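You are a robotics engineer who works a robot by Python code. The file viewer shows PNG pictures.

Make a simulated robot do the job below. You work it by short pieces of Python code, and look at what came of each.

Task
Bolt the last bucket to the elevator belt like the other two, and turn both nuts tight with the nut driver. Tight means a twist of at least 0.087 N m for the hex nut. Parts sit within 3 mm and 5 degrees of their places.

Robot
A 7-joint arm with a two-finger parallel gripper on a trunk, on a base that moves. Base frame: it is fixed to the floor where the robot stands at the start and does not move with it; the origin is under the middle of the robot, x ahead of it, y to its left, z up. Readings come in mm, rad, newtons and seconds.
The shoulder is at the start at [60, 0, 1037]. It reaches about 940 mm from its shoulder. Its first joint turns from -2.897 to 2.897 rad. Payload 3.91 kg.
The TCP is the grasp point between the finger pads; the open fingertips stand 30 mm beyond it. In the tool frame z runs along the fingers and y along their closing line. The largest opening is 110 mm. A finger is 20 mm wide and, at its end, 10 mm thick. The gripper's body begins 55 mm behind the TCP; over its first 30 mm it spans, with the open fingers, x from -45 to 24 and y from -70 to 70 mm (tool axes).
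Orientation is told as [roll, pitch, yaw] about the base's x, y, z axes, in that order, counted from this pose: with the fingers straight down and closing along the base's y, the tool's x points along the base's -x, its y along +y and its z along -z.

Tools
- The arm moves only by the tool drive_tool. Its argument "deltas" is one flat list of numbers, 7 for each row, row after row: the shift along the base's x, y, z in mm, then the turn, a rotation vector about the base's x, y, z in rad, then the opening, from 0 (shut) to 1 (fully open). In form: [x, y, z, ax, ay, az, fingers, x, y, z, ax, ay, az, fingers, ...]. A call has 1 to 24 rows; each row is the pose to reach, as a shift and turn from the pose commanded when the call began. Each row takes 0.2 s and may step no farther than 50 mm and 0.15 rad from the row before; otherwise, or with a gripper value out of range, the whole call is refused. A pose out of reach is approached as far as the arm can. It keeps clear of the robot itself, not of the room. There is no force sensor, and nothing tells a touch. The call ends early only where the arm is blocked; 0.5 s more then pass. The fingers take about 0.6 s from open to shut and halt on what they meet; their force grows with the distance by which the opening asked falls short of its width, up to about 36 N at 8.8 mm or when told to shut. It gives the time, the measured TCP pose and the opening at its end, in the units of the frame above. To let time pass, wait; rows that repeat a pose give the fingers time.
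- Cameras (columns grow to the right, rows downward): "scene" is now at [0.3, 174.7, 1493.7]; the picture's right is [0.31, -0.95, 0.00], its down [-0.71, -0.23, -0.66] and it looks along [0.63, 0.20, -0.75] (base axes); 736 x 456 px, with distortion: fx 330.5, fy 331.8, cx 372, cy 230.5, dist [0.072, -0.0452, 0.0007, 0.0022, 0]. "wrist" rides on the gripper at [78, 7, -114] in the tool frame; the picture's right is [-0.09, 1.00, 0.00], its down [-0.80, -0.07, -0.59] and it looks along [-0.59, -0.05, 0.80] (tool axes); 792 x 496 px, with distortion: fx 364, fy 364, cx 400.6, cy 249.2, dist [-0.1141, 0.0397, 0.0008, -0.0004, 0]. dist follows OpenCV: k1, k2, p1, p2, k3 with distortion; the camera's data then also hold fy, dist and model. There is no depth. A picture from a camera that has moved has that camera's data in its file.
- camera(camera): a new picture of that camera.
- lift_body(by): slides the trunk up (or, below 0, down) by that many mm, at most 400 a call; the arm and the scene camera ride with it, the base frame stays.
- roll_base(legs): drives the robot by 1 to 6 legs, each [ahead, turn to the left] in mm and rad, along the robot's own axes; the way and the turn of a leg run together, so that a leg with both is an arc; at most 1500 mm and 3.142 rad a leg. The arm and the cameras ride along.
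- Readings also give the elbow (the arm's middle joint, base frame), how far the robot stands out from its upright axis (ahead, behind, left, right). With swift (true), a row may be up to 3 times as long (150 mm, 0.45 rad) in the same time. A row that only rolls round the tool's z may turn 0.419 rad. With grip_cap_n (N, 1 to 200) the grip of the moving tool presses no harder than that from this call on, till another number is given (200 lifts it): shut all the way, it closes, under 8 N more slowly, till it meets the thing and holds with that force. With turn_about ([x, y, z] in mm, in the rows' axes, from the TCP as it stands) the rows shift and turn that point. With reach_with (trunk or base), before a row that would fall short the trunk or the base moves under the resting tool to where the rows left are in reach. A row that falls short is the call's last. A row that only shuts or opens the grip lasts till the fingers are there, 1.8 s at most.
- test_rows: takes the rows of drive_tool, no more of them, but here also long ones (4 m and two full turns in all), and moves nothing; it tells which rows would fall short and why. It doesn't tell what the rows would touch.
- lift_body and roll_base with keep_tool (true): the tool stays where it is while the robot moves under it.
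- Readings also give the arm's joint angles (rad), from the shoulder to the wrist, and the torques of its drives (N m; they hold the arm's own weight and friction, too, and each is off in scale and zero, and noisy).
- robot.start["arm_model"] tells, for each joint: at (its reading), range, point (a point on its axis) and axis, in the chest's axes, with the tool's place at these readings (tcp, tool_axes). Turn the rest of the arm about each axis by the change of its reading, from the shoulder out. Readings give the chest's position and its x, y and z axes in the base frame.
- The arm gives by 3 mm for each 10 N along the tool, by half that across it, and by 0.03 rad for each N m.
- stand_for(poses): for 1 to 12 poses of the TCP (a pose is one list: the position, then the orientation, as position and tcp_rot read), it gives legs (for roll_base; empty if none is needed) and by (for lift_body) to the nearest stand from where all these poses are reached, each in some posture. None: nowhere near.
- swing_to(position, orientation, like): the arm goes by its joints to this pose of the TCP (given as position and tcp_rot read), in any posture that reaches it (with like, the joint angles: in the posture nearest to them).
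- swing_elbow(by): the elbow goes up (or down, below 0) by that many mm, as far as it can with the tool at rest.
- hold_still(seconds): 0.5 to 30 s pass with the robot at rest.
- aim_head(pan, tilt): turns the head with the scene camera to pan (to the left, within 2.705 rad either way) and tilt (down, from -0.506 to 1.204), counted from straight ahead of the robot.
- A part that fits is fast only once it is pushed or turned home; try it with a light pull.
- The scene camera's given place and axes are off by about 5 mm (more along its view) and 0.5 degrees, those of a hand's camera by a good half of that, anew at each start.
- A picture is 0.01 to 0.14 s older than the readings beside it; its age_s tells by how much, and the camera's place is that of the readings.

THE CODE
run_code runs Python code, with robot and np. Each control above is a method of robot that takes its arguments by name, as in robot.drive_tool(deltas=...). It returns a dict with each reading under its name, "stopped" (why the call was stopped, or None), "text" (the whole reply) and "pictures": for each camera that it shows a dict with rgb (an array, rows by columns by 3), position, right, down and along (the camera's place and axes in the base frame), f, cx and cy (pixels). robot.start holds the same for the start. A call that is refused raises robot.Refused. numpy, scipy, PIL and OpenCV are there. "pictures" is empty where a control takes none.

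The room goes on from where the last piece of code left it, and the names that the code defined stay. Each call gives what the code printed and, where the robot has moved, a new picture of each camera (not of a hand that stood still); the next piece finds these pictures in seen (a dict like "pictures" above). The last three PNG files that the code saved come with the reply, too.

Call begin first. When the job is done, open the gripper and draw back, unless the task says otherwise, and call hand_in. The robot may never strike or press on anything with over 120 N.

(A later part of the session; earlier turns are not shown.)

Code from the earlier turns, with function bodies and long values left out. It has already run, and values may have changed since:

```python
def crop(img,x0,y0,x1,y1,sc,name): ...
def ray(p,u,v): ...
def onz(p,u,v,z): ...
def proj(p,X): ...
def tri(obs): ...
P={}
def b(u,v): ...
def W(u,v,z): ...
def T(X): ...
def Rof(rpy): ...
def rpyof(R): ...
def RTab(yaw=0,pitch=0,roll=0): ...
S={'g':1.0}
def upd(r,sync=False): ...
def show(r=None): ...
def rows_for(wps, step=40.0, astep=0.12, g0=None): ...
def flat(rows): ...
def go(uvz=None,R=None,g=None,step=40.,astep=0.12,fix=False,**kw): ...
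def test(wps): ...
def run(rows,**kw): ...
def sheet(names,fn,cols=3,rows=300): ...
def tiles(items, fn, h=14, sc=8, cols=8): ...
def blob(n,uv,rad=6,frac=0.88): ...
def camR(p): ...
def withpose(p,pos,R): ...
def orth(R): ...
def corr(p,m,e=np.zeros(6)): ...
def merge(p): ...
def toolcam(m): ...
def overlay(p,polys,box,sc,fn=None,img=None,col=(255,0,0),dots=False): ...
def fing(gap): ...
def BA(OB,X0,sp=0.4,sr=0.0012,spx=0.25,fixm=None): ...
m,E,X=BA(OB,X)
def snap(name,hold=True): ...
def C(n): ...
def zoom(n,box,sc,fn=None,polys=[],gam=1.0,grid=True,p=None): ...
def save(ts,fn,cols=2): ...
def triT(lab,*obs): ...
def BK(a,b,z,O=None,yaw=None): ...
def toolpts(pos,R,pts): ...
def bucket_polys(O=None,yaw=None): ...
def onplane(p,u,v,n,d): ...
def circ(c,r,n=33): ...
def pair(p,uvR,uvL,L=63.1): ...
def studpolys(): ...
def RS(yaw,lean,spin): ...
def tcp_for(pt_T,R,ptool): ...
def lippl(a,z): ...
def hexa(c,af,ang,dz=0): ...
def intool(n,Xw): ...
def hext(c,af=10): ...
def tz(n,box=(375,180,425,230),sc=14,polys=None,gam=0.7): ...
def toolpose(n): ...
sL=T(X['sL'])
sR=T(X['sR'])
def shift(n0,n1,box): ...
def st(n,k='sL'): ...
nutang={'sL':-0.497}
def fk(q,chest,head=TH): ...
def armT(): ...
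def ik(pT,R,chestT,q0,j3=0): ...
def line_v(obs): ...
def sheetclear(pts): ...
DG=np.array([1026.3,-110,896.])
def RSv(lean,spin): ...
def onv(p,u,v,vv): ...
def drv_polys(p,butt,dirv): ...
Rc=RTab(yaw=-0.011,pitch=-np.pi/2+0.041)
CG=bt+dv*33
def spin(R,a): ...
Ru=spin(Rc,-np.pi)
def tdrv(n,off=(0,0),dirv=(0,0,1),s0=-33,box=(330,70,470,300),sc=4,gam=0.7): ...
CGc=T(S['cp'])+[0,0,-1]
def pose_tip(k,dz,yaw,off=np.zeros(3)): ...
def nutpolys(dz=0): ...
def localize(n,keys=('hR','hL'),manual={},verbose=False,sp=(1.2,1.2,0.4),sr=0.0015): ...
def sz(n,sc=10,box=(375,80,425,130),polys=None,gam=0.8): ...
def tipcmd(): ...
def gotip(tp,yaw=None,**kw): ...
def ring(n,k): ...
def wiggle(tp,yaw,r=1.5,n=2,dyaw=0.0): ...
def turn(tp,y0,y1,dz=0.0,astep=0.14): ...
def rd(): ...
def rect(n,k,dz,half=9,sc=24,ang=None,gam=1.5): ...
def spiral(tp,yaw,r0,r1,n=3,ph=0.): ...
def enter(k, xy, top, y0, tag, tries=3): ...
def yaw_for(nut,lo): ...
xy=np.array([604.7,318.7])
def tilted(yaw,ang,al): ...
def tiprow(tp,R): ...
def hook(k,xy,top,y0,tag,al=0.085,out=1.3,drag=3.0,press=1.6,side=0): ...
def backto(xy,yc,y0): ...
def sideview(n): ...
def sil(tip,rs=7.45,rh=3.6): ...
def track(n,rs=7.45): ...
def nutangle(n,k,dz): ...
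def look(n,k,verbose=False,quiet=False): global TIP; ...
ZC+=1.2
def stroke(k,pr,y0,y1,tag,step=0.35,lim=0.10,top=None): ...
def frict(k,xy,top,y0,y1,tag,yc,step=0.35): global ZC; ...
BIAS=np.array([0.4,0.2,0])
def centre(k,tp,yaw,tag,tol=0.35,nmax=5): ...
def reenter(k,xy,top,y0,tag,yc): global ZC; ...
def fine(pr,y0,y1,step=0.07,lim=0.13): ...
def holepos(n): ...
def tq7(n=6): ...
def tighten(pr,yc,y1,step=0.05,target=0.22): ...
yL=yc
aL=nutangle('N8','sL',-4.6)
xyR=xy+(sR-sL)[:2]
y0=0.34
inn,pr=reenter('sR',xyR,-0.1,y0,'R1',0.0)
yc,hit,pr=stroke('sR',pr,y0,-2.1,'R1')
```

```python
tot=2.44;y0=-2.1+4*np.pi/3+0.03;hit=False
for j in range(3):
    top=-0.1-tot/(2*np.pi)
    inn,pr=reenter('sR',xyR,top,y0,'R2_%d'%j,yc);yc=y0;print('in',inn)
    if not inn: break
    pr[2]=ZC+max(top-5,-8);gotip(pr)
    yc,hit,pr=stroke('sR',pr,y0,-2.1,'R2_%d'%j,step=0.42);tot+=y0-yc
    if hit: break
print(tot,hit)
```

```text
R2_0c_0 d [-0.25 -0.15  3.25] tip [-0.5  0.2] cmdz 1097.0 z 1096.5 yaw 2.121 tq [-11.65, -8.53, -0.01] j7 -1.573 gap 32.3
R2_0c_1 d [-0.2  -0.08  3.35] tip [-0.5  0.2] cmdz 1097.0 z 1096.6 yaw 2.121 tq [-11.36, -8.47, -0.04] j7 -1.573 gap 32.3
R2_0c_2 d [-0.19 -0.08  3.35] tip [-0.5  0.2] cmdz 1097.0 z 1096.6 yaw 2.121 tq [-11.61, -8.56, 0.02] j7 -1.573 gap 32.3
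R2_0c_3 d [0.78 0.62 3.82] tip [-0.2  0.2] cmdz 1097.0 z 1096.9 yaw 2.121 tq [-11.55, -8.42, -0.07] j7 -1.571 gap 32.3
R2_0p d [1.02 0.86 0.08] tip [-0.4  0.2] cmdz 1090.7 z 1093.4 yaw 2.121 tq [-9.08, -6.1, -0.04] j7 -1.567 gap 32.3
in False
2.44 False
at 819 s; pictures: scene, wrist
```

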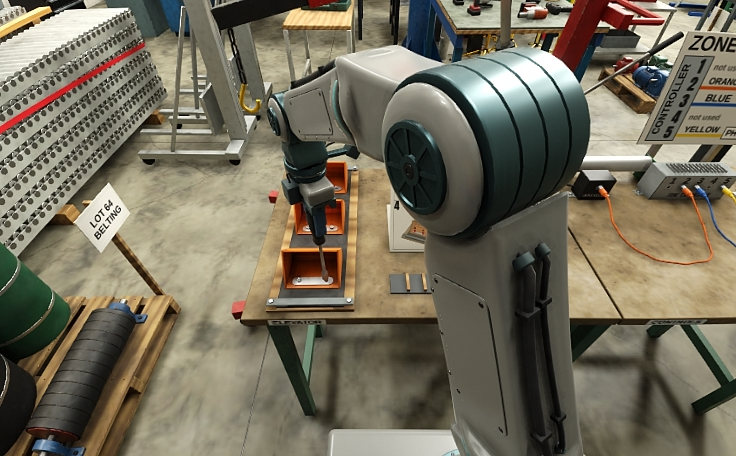

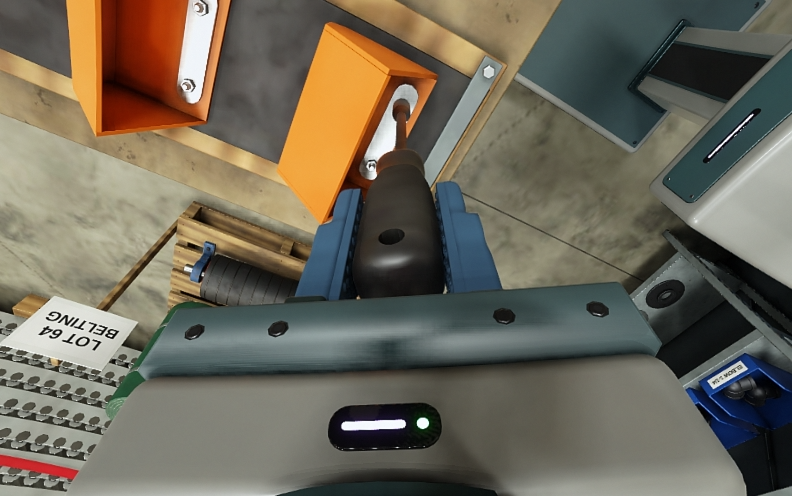

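```python
def peck(k,pr,top,d,tag,n=7):
    pr=np.array(pr,float)
    for i in range(n):
        if d[2]<top-1.4: break
        e=d-BIAS;pr+=T(S['cR']@[e[0],e[1],0])*0.6;pr[2]=ZC+top-2.5
        gotip([tipcmd()[0],tipcmd()[1],ZC+top+2.2],step=2.5);gotip([pr[0],pr[1],ZC+top+2.2]);gotip(pr,step=1.6);d=look('%sk%d'%(tag,i),k)
    inn=d[2]<top-1.4
    if inn: pr[2]=ZC+max(top-5,-8);gotip(pr,step=1.5)
    return inn,pr
def reenter(k,xy,top,y0,tag,yc):
    global ZC
    tp=tipcmd();gotip([tp[0],tp[1],max(tp[2],ZC+4)],step=2.5);turn([xy[0],xy[1],ZC+4],yc,y0)
    base=centre(k,[xy[0],xy[1],ZC+2],y0,tag+'c',tol=0.45,nmax=2)
    d=look(tag+'z',k,quiet=True);ZC+=0.5*(2-d[2])
    pr=np.array([base[0],base[1],ZC+top-2.5]);gotip(pr,step=1.5);d=look(tag+'p',k)
    return peck(k,pr,top,d,tag)
ZC+=0.5
d=look('R3','sR');inn,pr=peck('sR',pr,top,d,'R3');print(inn)
if inn:
    yc,hit,pr=stroke('sR',pr,y0,-2.1,'R3',step=0.42);tot+=y0-yc;xyR=pr[:2].copy()
    for j in range(2):
        top=-0.1-tot/(2*np.pi)
        inn,pr=reenter('sR',xyR,top,y0,'R4_%d'%j,yc);yc=y0;print('in',inn)
        if not inn: break
        yc,hit,pr=stroke('sR',pr,y0,-2.1,'R4_%d'%j,step=0.42);tot+=y0-yc;xyR=pr[:2].copy()
        if hit: break
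print(tot,hit)
```

```text
R3 d [1.04 0.87 0.08] tip [-0.4  0.2] cmdz 1090.7 z 1093.4 yaw 2.121 tq [-8.79, -5.64, -0.02] j7 -1.567 gap 32.3
R3k0 d [ 0.42  0.17 -2.98] tip [-0.5  0.2] cmdz 1091.2 z 1090.3 yaw 2.121 tq [-11.56, -8.8, -0.05] j7 -1.569 gap 32.3
True
R3 1.70 1088.4 -8.8 -0.05 | 1.28 1088.3 -8.6 -0.06 | 0.86 1088.0 -7.8 0.00 | 0.44 1088.7 -8.2 -0.08 | 0.02 1087.9 -8.4 -0.05 | -0.40 1087.5 -7.3 -0.06 | -0.82 1087.3 -8.3 -0.03 | -1.24 1087.1 -7.6 -0.05 | -1.66 1086.2 -7.6 -0.05 | -2.08 1086.0 -6.8 -0.06 | -2.10 1085.9 -6.8 -0.05
R4_0c_0 d [0.79 0.51 2.36] tip [-0.3  0.2] cmdz 1096.2 z 1095.7 yaw 2.124 tq [-11.57, -8.41, -0.03] j7 -1.571 gap 32.2
R4_0c_1 d [0.57 0.27 1.88] tip [-0.8  0.1] cmdz 1096.2 z 1095.2 yaw 2.124 tq [-11.44, -8.57, -0.03] j7 -1.573 gap 32.2
R4_0p d [ 0.42  0.41 -3.05] tip [-0.7  0.1] cmdz 1090.6 z 1090.2 yaw 2.124 tq [-12.16, -8.56, -0.07] j7 -1.573 gap 32.2
in True
R4_0 1.70 1087.1 -7.9 -0.08 | 1.28 1085.9 -7.8 -0.04 | 0.86 1086.1 -8.3 -0.07 | 0.44 1087.1 -8.5 0.01 | 0.02 1086.1 -7.8 -0.05 | -0.40 1086.3 -7.3 -0.02 | -0.82 1084.5 -7.7 -0.08 | -1.24 1084.4 -6.8 -0.08 | -1.66 1085.0 -7.0 -0.07 | -2.08 1084.9 -7.4 -0.06 | -2.10 1085.1 -7.8 -0.04
R4_1c_0 d [ 0.78 -0.13  1.03] tip [-0.3  0.2] cmdz 1096.3 z 1094.3 yaw 2.124 tq [-11.66, -8.42, -0.04] j7 -1.583 gap 32.2
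R4_1c_1 d [ 0.75 -0.11  1.03] tip [-0.3  0.2] cmdz 1096.3 z 1094.3 yaw 2.124 tq [-11.56, -8.32, -0.05] j7 -1.583 gap 32.2
R4_1p d [ 0.83  0.19 -0.89] tip [-0.4  0.2] cmdz 1090.4 z 1092.4 yaw 2.124 tq [-9.06, -5.76, -0.04] j7 -1.585 gap 32.2
R4_1k0 d [ 0.44 -0.01 -5.67] tip [-0.4  0.2] cmdz 1090.4 z 1087.7 yaw 2.124 tq [-11.81, -8.49, -0.04] j7 -1.583 gap 32.2
in True
R4_1 1.70 1085.9 -8.2 -0.04 | 1.28 1085.3 -8.1 -0.06 | 0.86 1085.2 -8.0 -0.05 | 0.44 1085.1 -8.0 -0.05 | 0.02 1085.2 -8.7 -0.07 | -0.40 1086.4 -7.3 -0.06 | -0.82 1085.8 -7.8 -0.08 | -1.24 1085.5 -7.5 -0.07 | -1.66 1085.0 -7.9 -0.04 | -2.08 1085.0 -7.4 -0.04 | -2.10 1084.7 -8.5 0.01
15.096370614359172 False
at 884 s; pictures: scene, wrist
```

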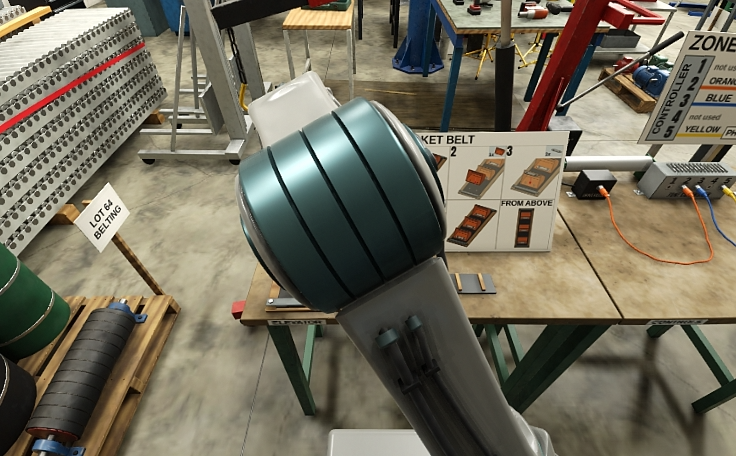

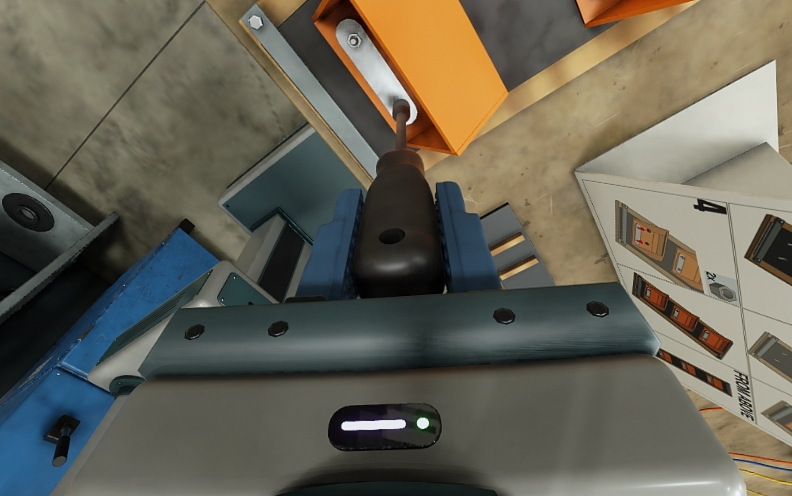

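```python
def fine(pr,y0,y1,step=0.2):
    y=y0;log=[];v=[];hit=False
    while y>y1+1e-6:
        dy=min(step,y-y1);r=turn(pr,y,y-dy);y-=dy;v.append(r['joint torques'][6]+0.04);log.append('%.2f:%.2f'%(y,v[-1]))
        if r['stopped'] or v[-1]>0.13 or (len(v)>2 and np.mean(v[-3:])>0.07): hit=True;break
    print(' '.join(log));return y,hit
for j in range(4):
    top=max(-0.1-tot/(2*np.pi),-4.6)
    inn,pr=reenter('sR',xyR,top,y0,'R5_%d'%j,yc);yc=y0;print('in',inn)
    if not inn: break
    pr[2]=ZC-7.8;gotip(pr)
    yc,hit=fine(pr,y0,-2.1);tot+=y0-yc;xyR=pr[:2].copy()
    if hit: break
print(tot,hit,yc);d=look('R6','sR');print(holepos('R6'))
```

```text
R5_0c_0 d [0.43 0.56 1.38] tip [-0.4  0.2] cmdz 1096.7 z 1094.7 yaw 2.124 tq [-11.69, -8.24, -0.02] j7 -1.59 gap 32.2
R5_0p d [ 0.33  0.38 -5.24] tip [-0.7  0.1] cmdz 1090.0 z 1088.1 yaw 2.124 tq [-11.78, -8.49, -0.03] j7 -1.588 gap 32.2
in True
1.92:-0.03 1.72:-0.01 1.52:0.03 1.32:0.02 1.12:0.07 0.92:0.01 0.72:0.06 0.52:-0.04 0.32:-0.03 0.12:-0.02 -0.08:0.00 -0.28:-0.01 -0.48:0.00 -0.68:-0.04 -0.88:0.04 -1.08:-0.01 -1.28:0.01 -1.48:-0.01 -1.68:0.06 -1.88:0.01 -2.08:0.08 -2.10:0.03
R5_1c_0 d [0.14 1.2  2.24] tip [-0.3  0.2] cmdz 1097.0 z 1095.6 yaw 2.123 tq [-11.71, -8.49, -0.03] j7 -1.595 gap 32.2
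R5_1c_1 d [0.17 0.21 1.68] tip [-0.4  0.1] cmdz 1097.0 z 1095.0 yaw 2.123 tq [-11.59, -8.31, -0.06] j7 -1.595 gap 32.2
R5_1p d [ 0.62  0.84 -2.21] tip [-0.7  0.1] cmdz 1089.5 z 1091.1 yaw 2.125 tq [-9.52, -6.42, -0.01] j7 -1.593 gap 32.2
R5_1k0 d [ 0.38  0.31 -5.36] tip [-0.7 -0. ] cmdz 1089.5 z 1088.0 yaw 2.122 tq [-12.03, -8.57, -0.03] j7 -1.593 gap 32.2
in True
1.92:0.03 1.72:0.02 1.52:0.02 1.32:0.01 1.12:-0.02 0.92:-0.02 0.72:-0.03 0.52:-0.04 0.32:0.00 0.12:0.01 -0.08:-0.03 -0.28:-0.02 -0.48:0.04 -0.68:-0.01 -0.88:0.04 -1.08:0.03 -1.28:0.01 -1.48:-0.02 -1.68:-0.01 -1.88:0.04 -2.08:0.02 -2.10:0.04
R5_2c_0 d [-0.29 -1.25  2.42] tip [0.5 0.6] cmdz 1097.2 z 1095.8 yaw 2.124 tq [-11.51, -8.48, 0.0] j7 -1.593 gap 32.0
R5_2c_1 d [-0.11 -0.98  2.54] tip [0.5 0.6] cmdz 1097.2 z 1095.9 yaw 2.124 tq [-11.12, -8.37, -0.01] j7 -1.593 gap 32.0
R5_2p d [ 0.54 -0.95 -3.28] tip [0.3 0.6] cmdz 1088.7 z 1090.1 yaw 2.124 tq [-9.05, -5.76, -0.04] j7 -1.595 gap 32.0
R5_2k0 d [ 0.01  0.16 -6.17] tip [0.3 0.5] cmdz 1088.7 z 1087.2 yaw 2.122 tq [-11.76, -8.41, -0.03] j7 -1.595 gap 31.8
in True
1.92:-0.05 1.72:-0.05 1.52:-0.01 1.32:-0.02 1.12:-0.01 0.92:0.00 0.72:0.01 0.52:-0.01 0.32:0.04 0.12:0.07 -0.08:0.05 -0.28:0.02 -0.48:0.01 -0.68:0.00 -0.88:0.01 -1.08:-0.05 -1.28:0.03 -1.48:0.03 -1.68:-0.02 -1.88:0.01 -2.08:-0.03 -2.10:0.00
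R5_3c_0 d [ 0.17 -0.16  0.88] tip [-0.3  0.2] cmdz 1097.1 z 1094.2 yaw 2.126 tq [-11.6, -8.43, -0.02] j7 -1.607 gap 31.8
R5_3p d [ 0.23  0.37 -7.04] tip [-0.4  0.2] cmdz 1088.6 z 1086.3 yaw 2.126 tq [-11.83, -8.54, 0.0] j7 -1.606 gap 31.8
in True
1.92:0.03 1.72:0.01 1.52:0.01 1.32:-0.02 1.12:0.01 0.92:0.05 0.72:0.00 0.52:-0.03 0.32:0.00 0.12:-0.03 -0.08:-0.04 -0.28:0.02 -0.48:0.04 -0.68:0.03 -0.88:0.01 -1.08:0.07 -1.28:0.04 -1.48:0.10 -1.68:0.05 -1.88:0.11
31.752741228718342 True -1.8812097952136093
R6 d [ 0.05  0.03 -7.86] tip [-0.7 -0. ] cmdz 1087.8 z 1085.5 yaw -1.871 tq [-10.28, -7.23, 0.01] j7 2.082 gap 31.7
[392.7 235.6]
at 1018 s; pictures: scene, wrist
```

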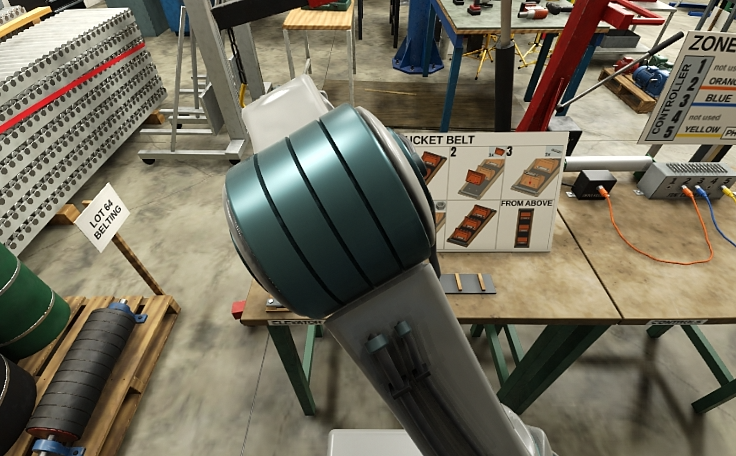

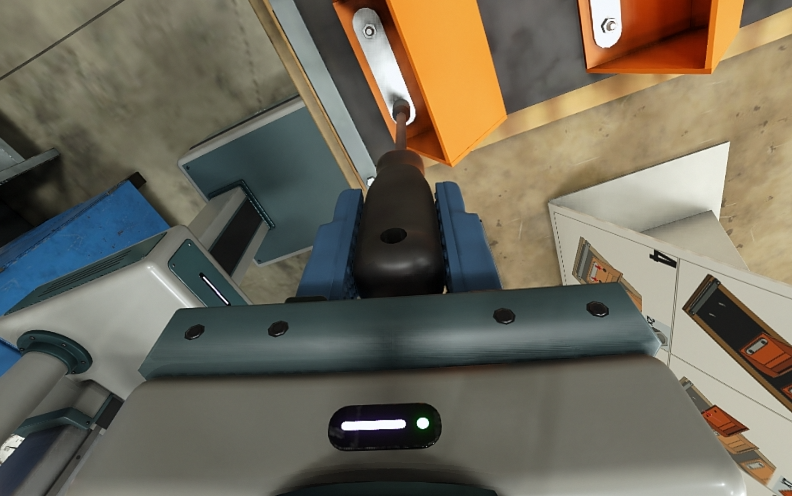

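```python
y0=yc+2*np.pi/3+0.035
turn(pr,yc,yc+0.02)
inn,pr=reenter('sR',xyR,-4.7,y0,'R7',yc+0.02);yc=y0;print('in',inn)
if inn:
    pr[2]=ZC-8.5;gotip(pr);look('R7in','sR');go(g=0,grip_cap_n=25)
    yc,v=tighten(pr,yc,-2.1,target=0.225);d=look('R8','sR');print(holepos('R8'))
```

```text
R7c_0 d [-0.04  0.11  2.05] tip [-0.5  0.1] cmdz 1097.6 z 1095.9 yaw 0.253 tq [-11.21, -8.46, -0.04] j7 0.15 gap 31.7
R7p d [ 0.73  0.39 -7.43] tip [-0.8 -0. ] cmdz 1088.4 z 1086.2 yaw 0.253 tq [-11.35, -8.28, -0.05] j7 0.147 gap 31.7
in True
R7in d [ 0.65  0.29 -8.97] tip [-0.8 -0. ] cmdz 1087.1 z 1084.6 yaw 0.251 tq [-11.08, -8.51, -0.02] j7 0.148 gap 31.7
0.20:0.10 0.15:0.12 0.10:0.15 0.05:0.03 -0.00:0.04 -0.05:0.14 -0.10:0.16 -0.15:0.15 -0.20:0.21 -0.25:0.24 -0.30:0.15 -0.35:0.25 -0.40:0.23 -0.45:0.24
R8 d [ 0.64 -0.08 -9.45] tip [-1.  -0.1] cmdz 1087.1 z 1083.9 yaw -0.435 tq [-11.22, -8.33, 0.15] j7 0.775 gap 32.0
[393.8 235.9]
at 1039 s; pictures: scene, wrist
```

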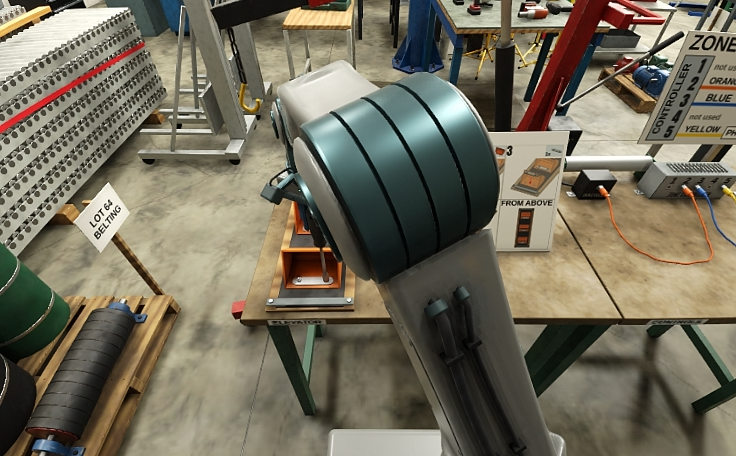

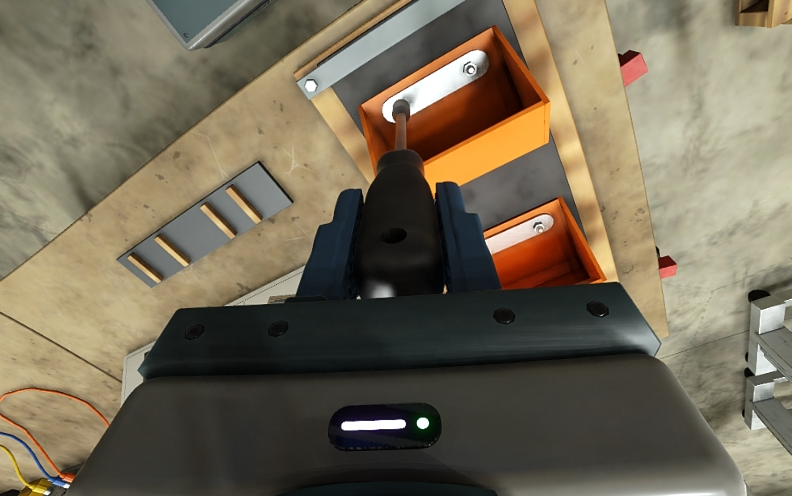

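```python
yR=yc
turn(pr,yc,yc+0.03);yc+=0.03;go(g=0,grip_cap_n=200)
gotip([pr[0],pr[1],ZC+6],step=2);gotip([pr[0],pr[1],ZC+12],step=4)
TIP=np.array([-0.5,0.0,198.6])
gotip([xy[0],xy[1],ZC+12],step=10)
y0=yL+2*np.pi/3-0.01
inn,pr=reenter('sL',xy,-4.9,y0,'Q1',yc);yc=y0;print('in',inn)
if inn:
    pr[2]=ZC-8.2;gotip(pr);look('Q1in','sL');go(g=0,grip_cap_n=25)
    yc,v=tighten(pr,yc,y0-0.3,step=0.03,target=0.19);d=look('Q2','sL');print(holepos('Q2'))
```

```text
Q1c_0 d [-0.77  1.03  2.09] tip [-0.8 -0.1] cmdz 1097.6 z 1095.5 yaw 0.350 tq [-12.49, -8.42, -0.04] j7 0.166 gap 32.1
Q1c_1 d [-0.23  0.57  2.63] tip [-0.8 -0.1] cmdz 1097.6 z 1096.1 yaw 0.350 tq [-12.47, -8.75, -0.02] j7 0.166 gap 32.1
Q1p d [ 0.68  0.18 -5.11] tip [-1.  -0.1] cmdz 1087.9 z 1088.3 yaw 0.352 tq [-10.55, -6.25, -0.04] j7 0.148 gap 32.1
Q1k0 d [ 0.55  0.3  -5.07] tip [-0.8 -0.2] cmdz 1087.9 z 1088.2 yaw 0.351 tq [-10.36, -6.09, -0.05] j7 0.148 gap 31.8
Q1k1 d [ 0.34  1.28 -4.72] tip [-0.8 -0.2] cmdz 1087.9 z 1088.7 yaw 0.348 tq [-9.69, -5.91, -0.07] j7 0.15 gap 31.8
Q1k2 d [ 0.66 -0.54 -4.39] tip [-0.8 -0.2] cmdz 1087.9 z 1089.0 yaw 0.349 tq [-10.7, -6.34, -0.1] j7 0.154 gap 31.8
Q1k3 d [ 0.53  0.4  -4.99] tip [-0.8 -0.3] cmdz 1087.9 z 1088.4 yaw 0.351 tq [-10.56, -6.39, -0.06] j7 0.15 gap 31.8
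Q1k4 d [ 0.3   0.85 -4.3 ] tip [-0.8 -0.2] cmdz 1087.9 z 1089.2 yaw 0.350 tq [-10.51, -6.42, -0.04] j7 0.155 gap 31.8
Q1k5 d [ 0.69  0.18 -5.39] tip [-1.  -0.1] cmdz 1087.9 z 1087.9 yaw 0.352 tq [-10.57, -6.54, -0.07] j7 0.154 gap 31.8
Q1k6 d [-0.03  0.03 -5.04] tip [-1.  -0.2] cmdz 1087.9 z 1088.2 yaw 0.347 tq [-10.56, -6.57, -0.03] j7 0.155 gap 31.8
in False
at 1069 s; pictures: scene, wrist
```

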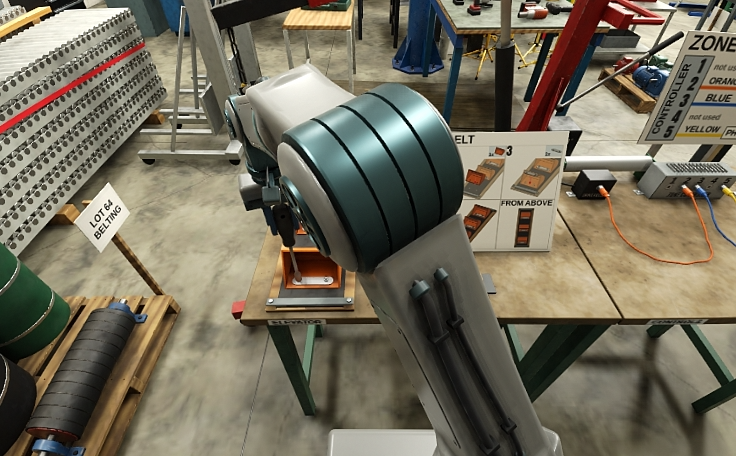

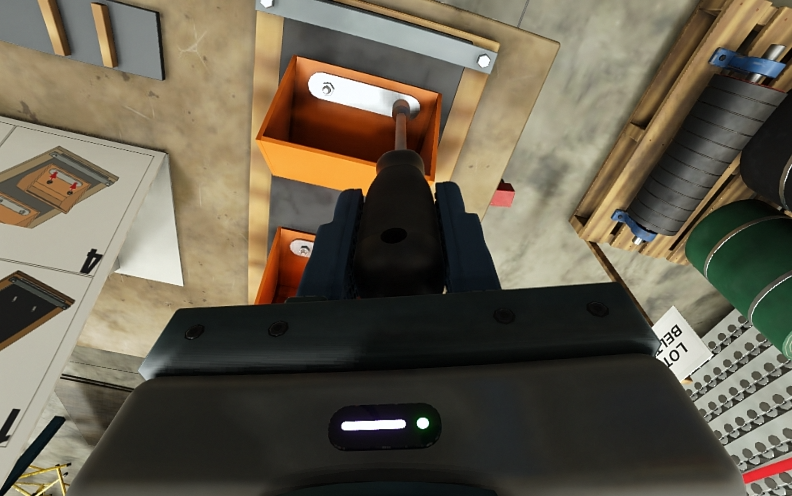

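```python
tp=tipcmd();gotip([tp[0],tp[1],ZC-1.5],step=2.5);turn([tp[0],tp[1],ZC-1.5],yc,0.52);yc=0.52
base=centre('sL',[tp[0],tp[1],ZC-1.5],yc,'Q3c',tol=0.35,nmax=3)
pr=np.array([base[0],base[1],ZC-7.3]);gotip(pr,step=1.5);d=look('Q3p','sL');i=0
while d[2]>-6.3 and yc>0.1:
    e=d-BIAS;pr+=T(S['cR']@[e[0],e[1],0])*0.3;pr[2]=ZC-7.3
    turn(pr,yc,yc-0.035);yc-=0.035;d=look('Q4_%d'%i,'sL');i+=1
print(yc,d)
```

```text
Q3c_0 d [-0.23 -0.09 -2.22] tip [-0.8 -0.3] cmdz 1093.8 z 1091.2 yaw 0.526 tq [-12.64, -8.52, 0.0] j7 -0.005 gap 31.8
Q3c_1 d [-0.24 -0.19 -2.22] tip [-0.8 -0.2] cmdz 1093.8 z 1091.2 yaw 0.526 tq [-12.54, -8.84, -0.06] j7 -0.005 gap 31.8
Q3c_2 d [ 0.65  0.32 -0.56] tip [-0.8 -0.3] cmdz 1093.8 z 1093.0 yaw 0.526 tq [-12.62, -8.22, -0.03] j7 -0.005 gap 31.8
Q3p d [ 0.62  0.52 -6.98] tip [-0.8 -0.2] cmdz 1088.0 z 1086.5 yaw 0.527 tq [-12.76, -8.32, -0.07] j7 -0.009 gap 31.8
0.52 [ 0.616  0.525 -6.985]
at 1075 s; pictures: scene, wrist
```

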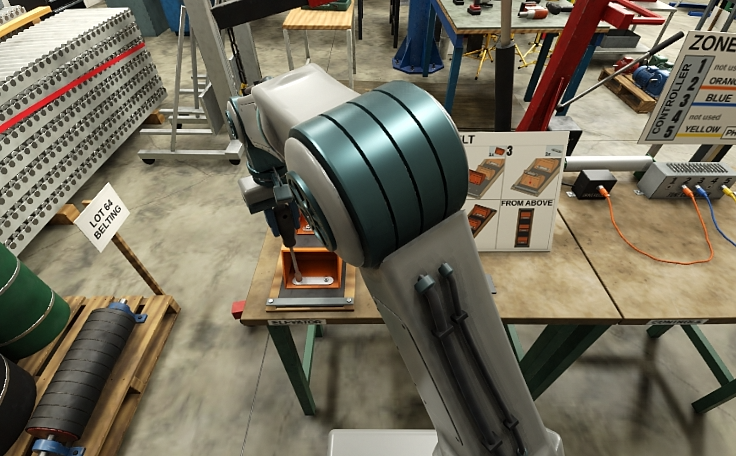

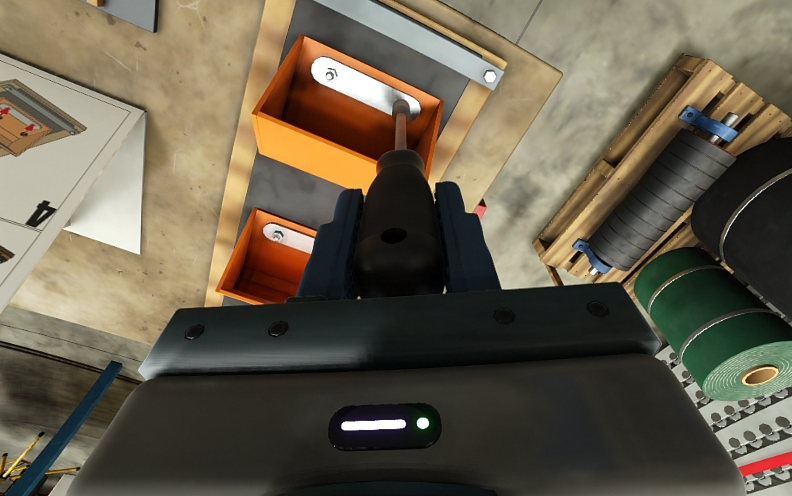

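```python
pr[2]=ZC-8.6;gotip(pr);look('Q5','sL');go(g=0,grip_cap_n=25)
yc,v=tighten(pr,yc,0.0,step=0.03,target=0.2);d=look('Q6','sL');print(holepos('Q6'))
```

```text
Q5 d [ 0.67  0.56 -8.69] tip [-0.8 -0.2] cmdz 1086.7 z 1084.7 yaw 0.527 tq [-12.44, -8.43, -0.05] j7 -0.009 gap 31.8
0.49:-0.04 0.46:-0.01 0.43:0.06 0.40:0.27 0.37:0.20 0.34:0.19
Q6 d [ 0.69  0.32 -9.31] tip [-0.8 -0.2] cmdz 1086.7 z 1084.0 yaw 0.350 tq [-14.25, -9.41, 0.05] j7 0.152 gap 32.2
[393.1 235.3]
at 1080 s; pictures: scene, wrist
```

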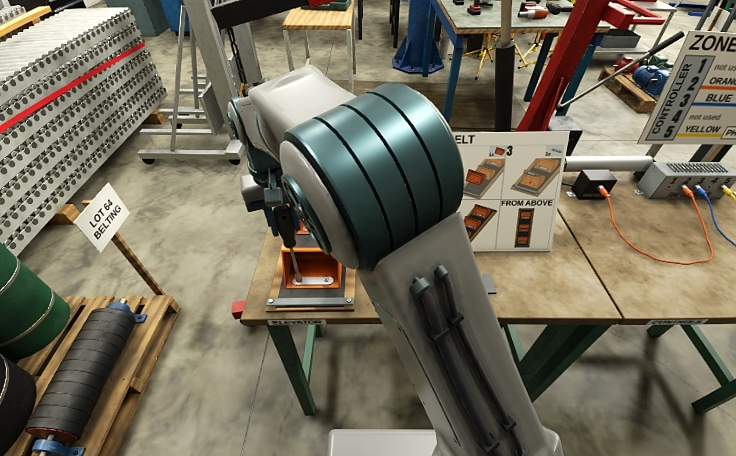

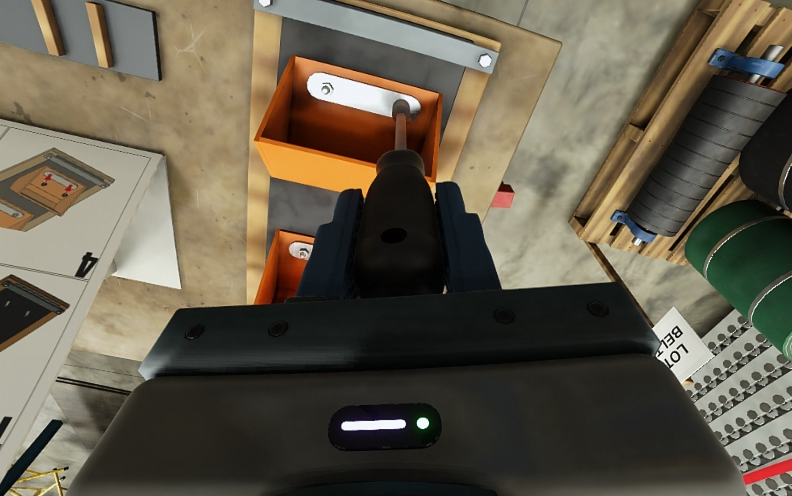

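```python
turn(pr,yc,yc+0.06);yc+=0.06;go(g=0,grip_cap_n=200)
gotip([pr[0],pr[1],ZC+6],step=2);look('Q7','sL');gotip([pr[0]-5,pr[1],ZC+110],0.0,step=15)
go((570,143,1210),RTab(),step=25)
r=robot.roll_base(legs=[[-140,0]]);upd(r,True)
r=robot.lift_body(by=1012-r['chest position'][2]);upd(r,True);show()
go((545,141,1140),RTab());show()
rows=rows_for([(W(560,141.2,1080),RTab(pitch=-0.8),0.),(W(CG[0],CG[1],1000),Rc,0.)],step=30,astep=0.1)
t_=robot.test_rows(deltas=flat(rows))['text'];print(len(rows),t_)
if 'every row' in t_: run(rows);show()
```

```text
Q7 d [1.42 0.28 6.87] tip [-1.2 -0.1] cmdz 1101.3 z 1100.3 yaw 0.406 tq [-12.48, -8.59, -0.02] j7 0.108 gap 31.7
T [ 429.   142.8 1148.1] rpyT [-0.002  0.003  0.011] gap 31.7 stop None t 1090.8
  q [-0.894, 0.072, -0.569, 1.723, 0.038, 1.36, 0.304] tq [0.3, -6.51, -0.77, -8.61, 0.03, 0.04, -0.04] elbowT [  99.   35. 1391.] chest [-16.0, -7.6, 1011.9]
T [ 544.7  140.1 1138.1] rpyT [-0.001 -0.001  0.003] gap 31.7 stop None t 1091.9
  q [-0.675, 0.407, -0.579, 1.353, 0.22, 1.447, 0.101] tq [-0.56, -11.3, -3.01, -8.43, -0.06, 0.05, -0.07] elbowT [ 195.   94. 1350.] chest [-16.4, -7.7, 1011.9]
16 every row is in reach
T [543.3 141.3 998.5] rpyT [ 0.123 -1.529 -0.132] gap 31.6 stop None t 1095.6
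  q [-1.546, 1.246, -1.389, 2.424, 0.178, -0.867, 1.134] tq [-0.27, -10.76, -9.04, -1.41, 0.85, -0.3, -0.09] elbowT [  92.  361. 1127.] chest [-16.2, -7.3, 1011.9]
at 1096 s; pictures: scene, wrist
```

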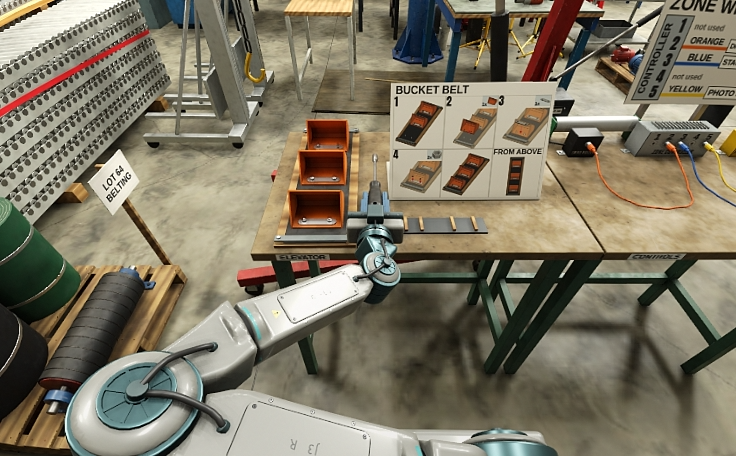

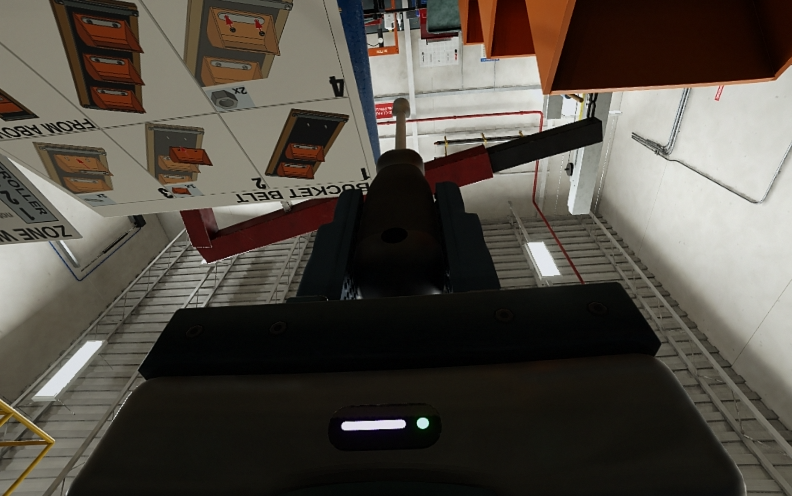

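```python
go(R=spin(Rc,-1.5),astep=0.14);go(R=Ru,astep=0.14);show()
rows=rows_for([(W(*(CGc+[0,0,10])),Ru,0.)],step=15)
t_=robot.test_rows(deltas=flat(rows))['text'];print(t_)
if 'every row' in t_:
    go(CGc+[0,0,50],Ru,step=20,fix=True);print(armT().round(0));go(CGc+[0,0,12],Ru,step=8);snap('p1');show()
```

```text
T [544.  140.7 998.3] rpyT [-0.036  1.527  3.096] gap 31.6 stop None t 1101.3
  q [-1.567, 1.813, -1.676, 2.423, -0.194, -0.869, -1.199] tq [0.13, -9.84, -9.13, 2.11, 0.9, 0.51, -0.02] elbowT [ 82. 369. 925.] chest [-15.5, -7.3, 1012.3]
every row is in reach
[[  44.   -1.  853.]
 [  44.   -1. 1013.]
 [  42.  109.  986.]
 [  74.  367.  918.]
 [ 177.  311.  916.]
 [ 341.  138.  934.]
 [ 410.  137.  931.]
 [ 545.  135.  926.]]
T [542.6 140.4 888.2] rpyT [ 0.135  1.532 -3.017] gap 31.6 stop None t 1104.9
  q [-1.604, 1.822, -1.311, 2.365, 0.302, -0.785, -1.532] tq [0.15, -10.29, -9.49, 4.39, 0.91, 0.09, -0.07] elbowT [ 67. 367. 909.] chest [-15.3, -7.5, 1012.7]
at 1105 s; pictures: scene, wrist
```

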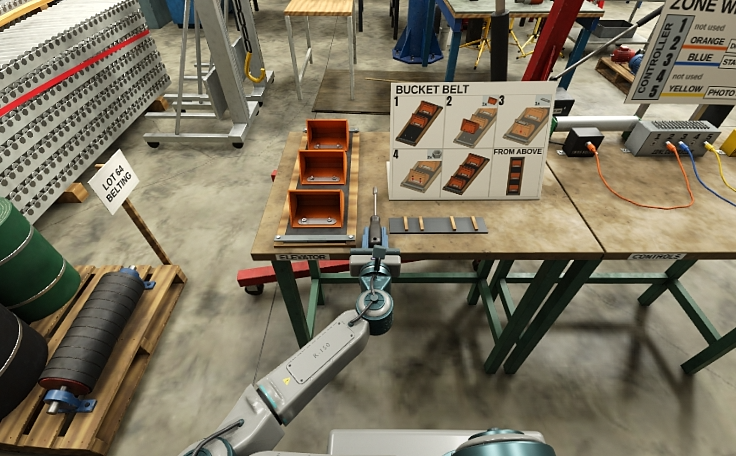

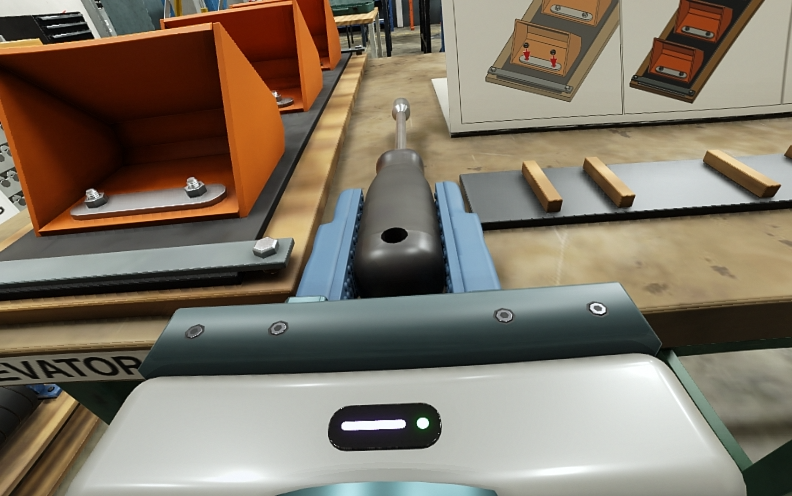

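```python
r=robot.swing_elbow(by=200);upd(r,True);show()
go(CGc+[0,0,8],Ru,fix=True);snap('p2');show();z_=P['p2']['tp'][2]
b0=np.array(S['r']['joint torques'])
for dz in (4,2,0.5,-1):
    go(CGc+[0,0,dz],step=2);upd(robot.hold_still(seconds=0.5));tq=np.array(S['r']['joint torques']);print(dz,T(S['pos']).round(1),(tq-b0).round(2))
    if np.linalg.norm((tq-b0)[4:6])>0.3: break
snap('p3')
save([zoom(n,(330,70,470,300),4,gam=0.8) for n in ('e12','p3')],'z1.png')
```

```text
T [542.6 140.1 888.1] rpyT [ 0.145  1.531 -3.008] gap 31.6 stop None t 1106.3
  q [-1.363, 1.264, -0.991, 2.367, 0.548, -1.065, -2.276] tq [-0.1, -11.46, -8.49, 0.92, 0.88, -0.63, 0.0] elbowT [ 151.  352. 1104.] chest [-14.7, -7.1, 1009.9]
T [542.7 139.9 883.4] rpyT [-0.052  1.529  3.077] gap 31.6 stop None t 1108.0
  q [-1.361, 1.272, -0.981, 2.361, 0.555, -1.066, -2.265] tq [0.21, -11.59, -8.02, 0.7, 0.9, -0.57, -0.01] elbowT [ 149.  355. 1103.] chest [-15.0, -6.9, 1010.0]
4 [543.1 140.2 878. ] [-0.22 -0.12 -0.14  0.   -0.01  0.   -0.04]
2 [542.9 140.8 876.7] [ 0.08  0.36  0.04  0.04  0.02 -0.01 -0.05]
0.5 [542.7 140.1 875.3] [ 0.12  0.2   0.18  0.21 -0.15  0.05 -0.03]
-1 [542.6 140.  875.2] [-0.24  0.43  1.5   0.34 -0.58  0.37 -0.02]
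at 1113 s; pictures: scene, wrist, z1.png
```

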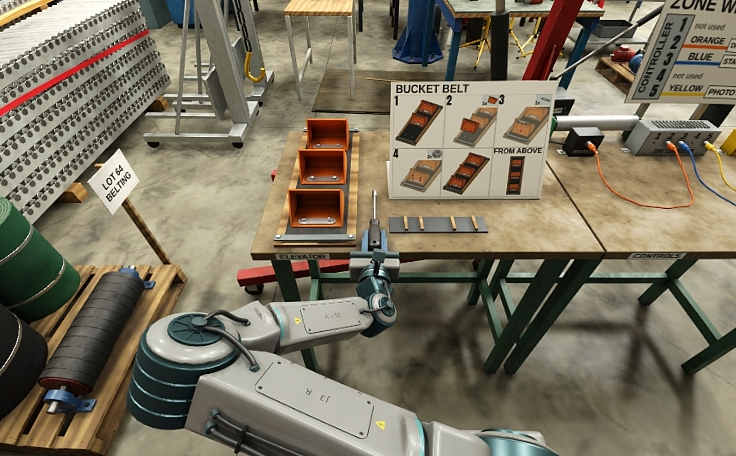

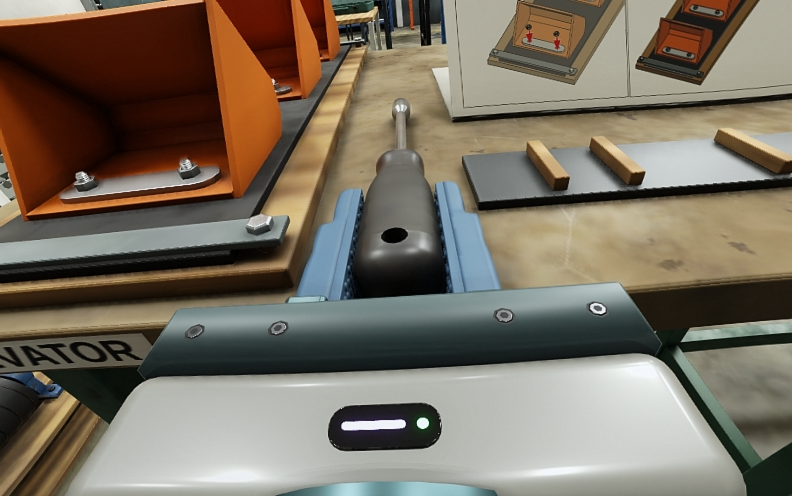

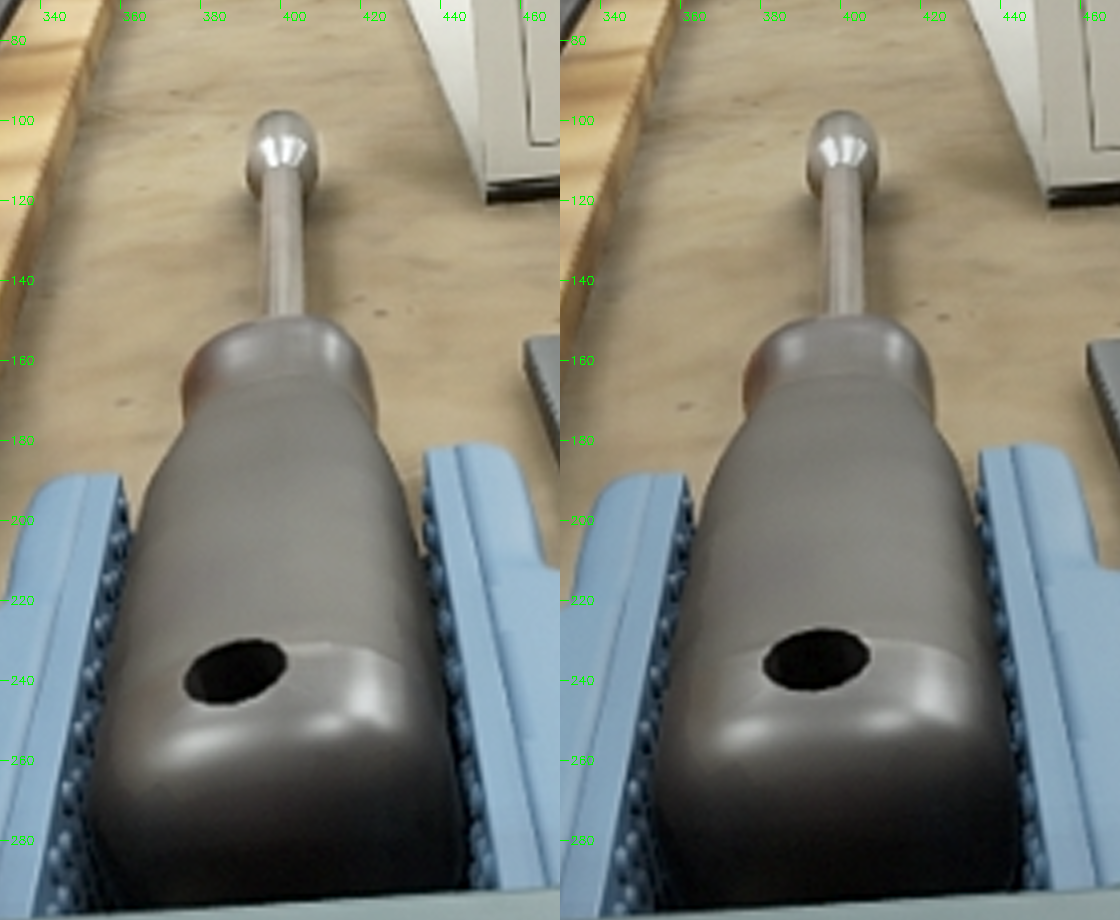

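```python
show()
import inspect
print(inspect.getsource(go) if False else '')
print(S['cp'], S['cR'])
print(CG, CGc, DG)
r=robot.camera(camera='scene')
from PIL import Image
Image.fromarray(r['pictures']['scene']['rgb']).save('/tmp/s.png')
r=robot.camera(camera='wrist')
Image.fromarray(r['pictures']['wrist']['rgb']).save('/tmp/w.png')
print(r['text'])
```

```text
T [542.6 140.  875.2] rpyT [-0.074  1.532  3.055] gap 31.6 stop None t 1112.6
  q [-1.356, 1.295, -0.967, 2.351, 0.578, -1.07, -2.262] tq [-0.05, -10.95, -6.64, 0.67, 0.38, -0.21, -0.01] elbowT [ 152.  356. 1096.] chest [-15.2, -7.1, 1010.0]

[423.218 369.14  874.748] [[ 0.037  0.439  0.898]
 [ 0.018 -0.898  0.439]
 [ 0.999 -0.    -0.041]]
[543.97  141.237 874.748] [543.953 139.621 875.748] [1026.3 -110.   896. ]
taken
at 1113 s; pictures: s.png, w.png
```

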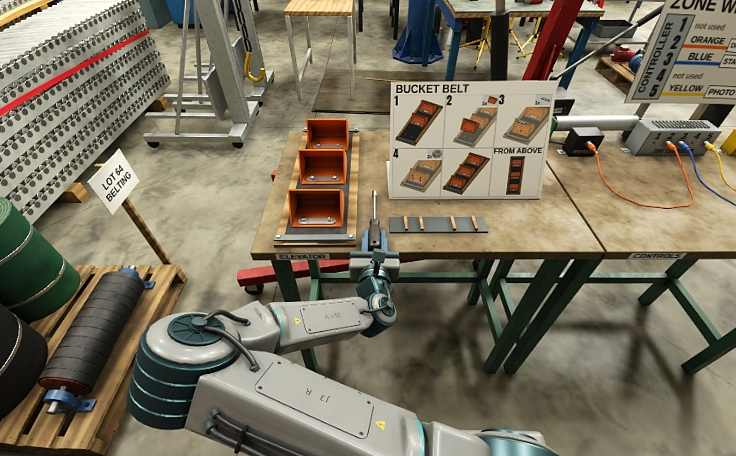

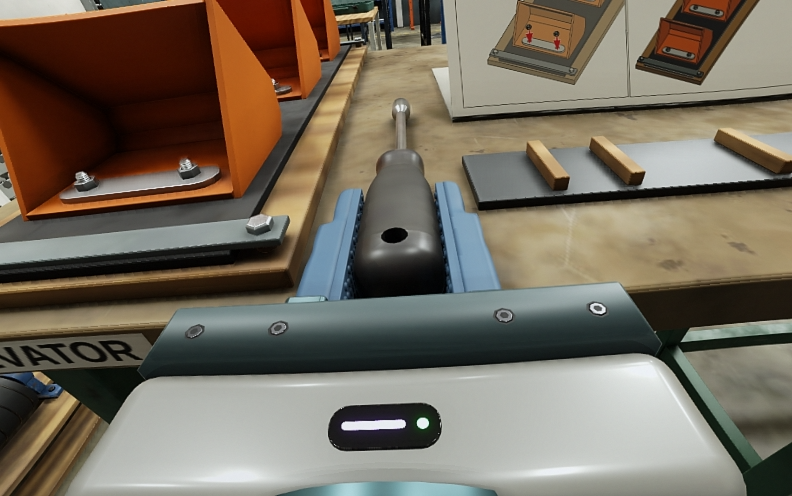

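```python
Rnow=S['cR'].copy()
p=T(S['cp']); print(p)
go(p+np.array([0,0,0.7]),Rnow,0)
go(p+np.array([0,0,0.7]),Rnow,30/110)
go(p+np.array([0,0,0.7]),Rnow,36.5/110)
show()
robot.hold_still(seconds=1)
r=robot.camera(camera='wrist'); Image.fromarray(r['pictures']['wrist']['rgb']).save('/tmp/w1.png')
go(p+np.array([0,0,0.7]),Rnow,44/110)
robot.hold_still(seconds=1.5)
show()
```

```text
[543.953 139.621 874.748]
T [544.1 139.5 874.1] rpyT [-0.081  1.532  3.049] gap 36.0 stop None t 1114.1
  q [-1.354, 1.299, -0.967, 2.351, 0.576, -1.075, -2.26] tq [-0.22, -11.68, -7.92, 1.4, 0.63, -0.38, -0.08] elbowT [ 153.  357. 1095.] chest [-15.0, -7.0, 1010.0]
T [544.1 140.  874. ] rpyT [-0.075  1.533  3.055] gap 44.0 stop None t 1115.7
  q [-1.356, 1.299, -0.967, 2.351, 0.578, -1.073, -2.26] tq [0.17, -10.95, -7.43, 0.98, 0.66, -0.42, -0.03] elbowT [ 152.  356. 1094.] chest [-15.0, -6.9, 1010.0]
at 1117 s; pictures: scene, wrist, w1.png
```

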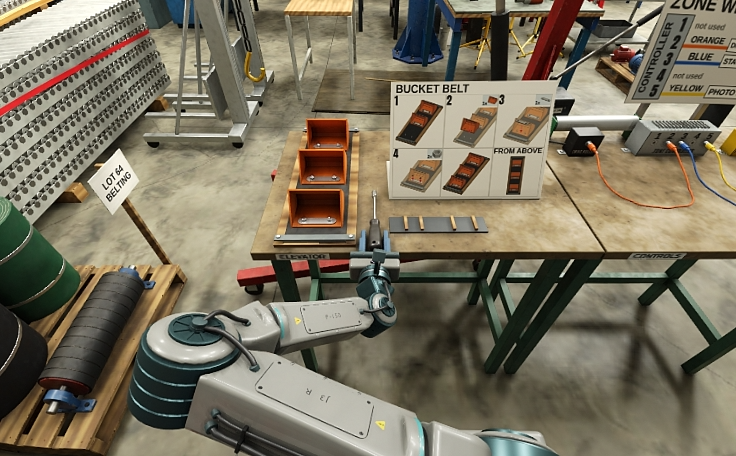

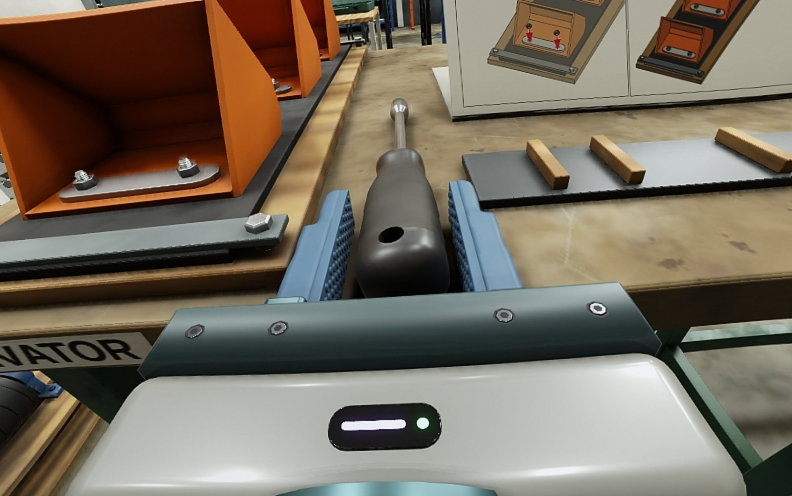

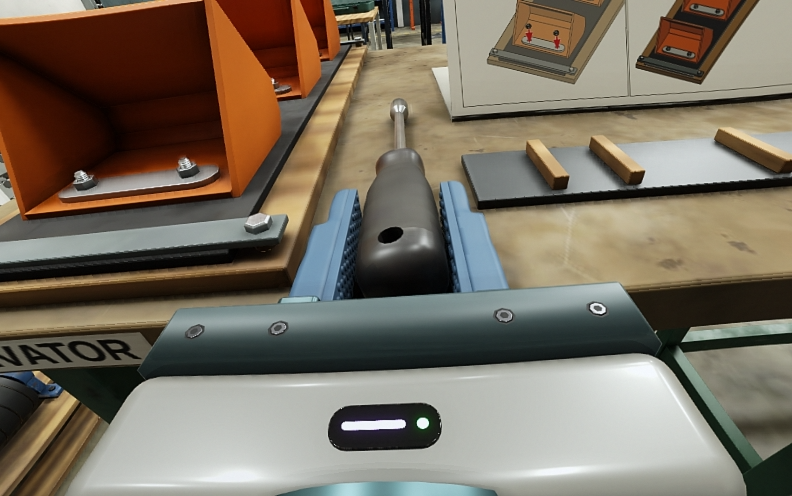

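```python
p=T(S['cp'])
go(p+np.array([0,0,30]),Rnow,46/110,step=8)
show()
rows=rows_for([(W(p[0],p[1],990),Rnow,46/110)],20,0.1)
print(robot.test_rows(deltas=flat(rows))['text'])
go((p[0],p[1],990),Rnow,46/110,step=20)
show()
```

```text
T [542.4 141.6 904.2] rpyT [-0.054  1.532  3.076] gap 45.9 stop None t 1119.0
  q [-1.375, 1.22, -1.019, 2.381, 0.515, -1.052, -2.283] tq [-0.22, -11.18, -7.77, 0.17, 0.73, -0.41, -0.08] elbowT [ 145.  353. 1123.] chest [-15.7, -7.2, 1011.3]
every row is in reach
T [544.3 141.  988.7] rpyT [-0.047  1.532  3.085] gap 45.9 stop None t 1120.5
  q [-1.454, 1.014, -1.203, 2.424, 0.34, -0.956, -2.351] tq [0.48, -9.69, -7.02, -2.13, 0.72, -0.52, 0.0] elbowT [ 120.  326. 1203.] chest [-14.6, -7.6, 1012.8]
at 1120 s; pictures: scene, wrist
```

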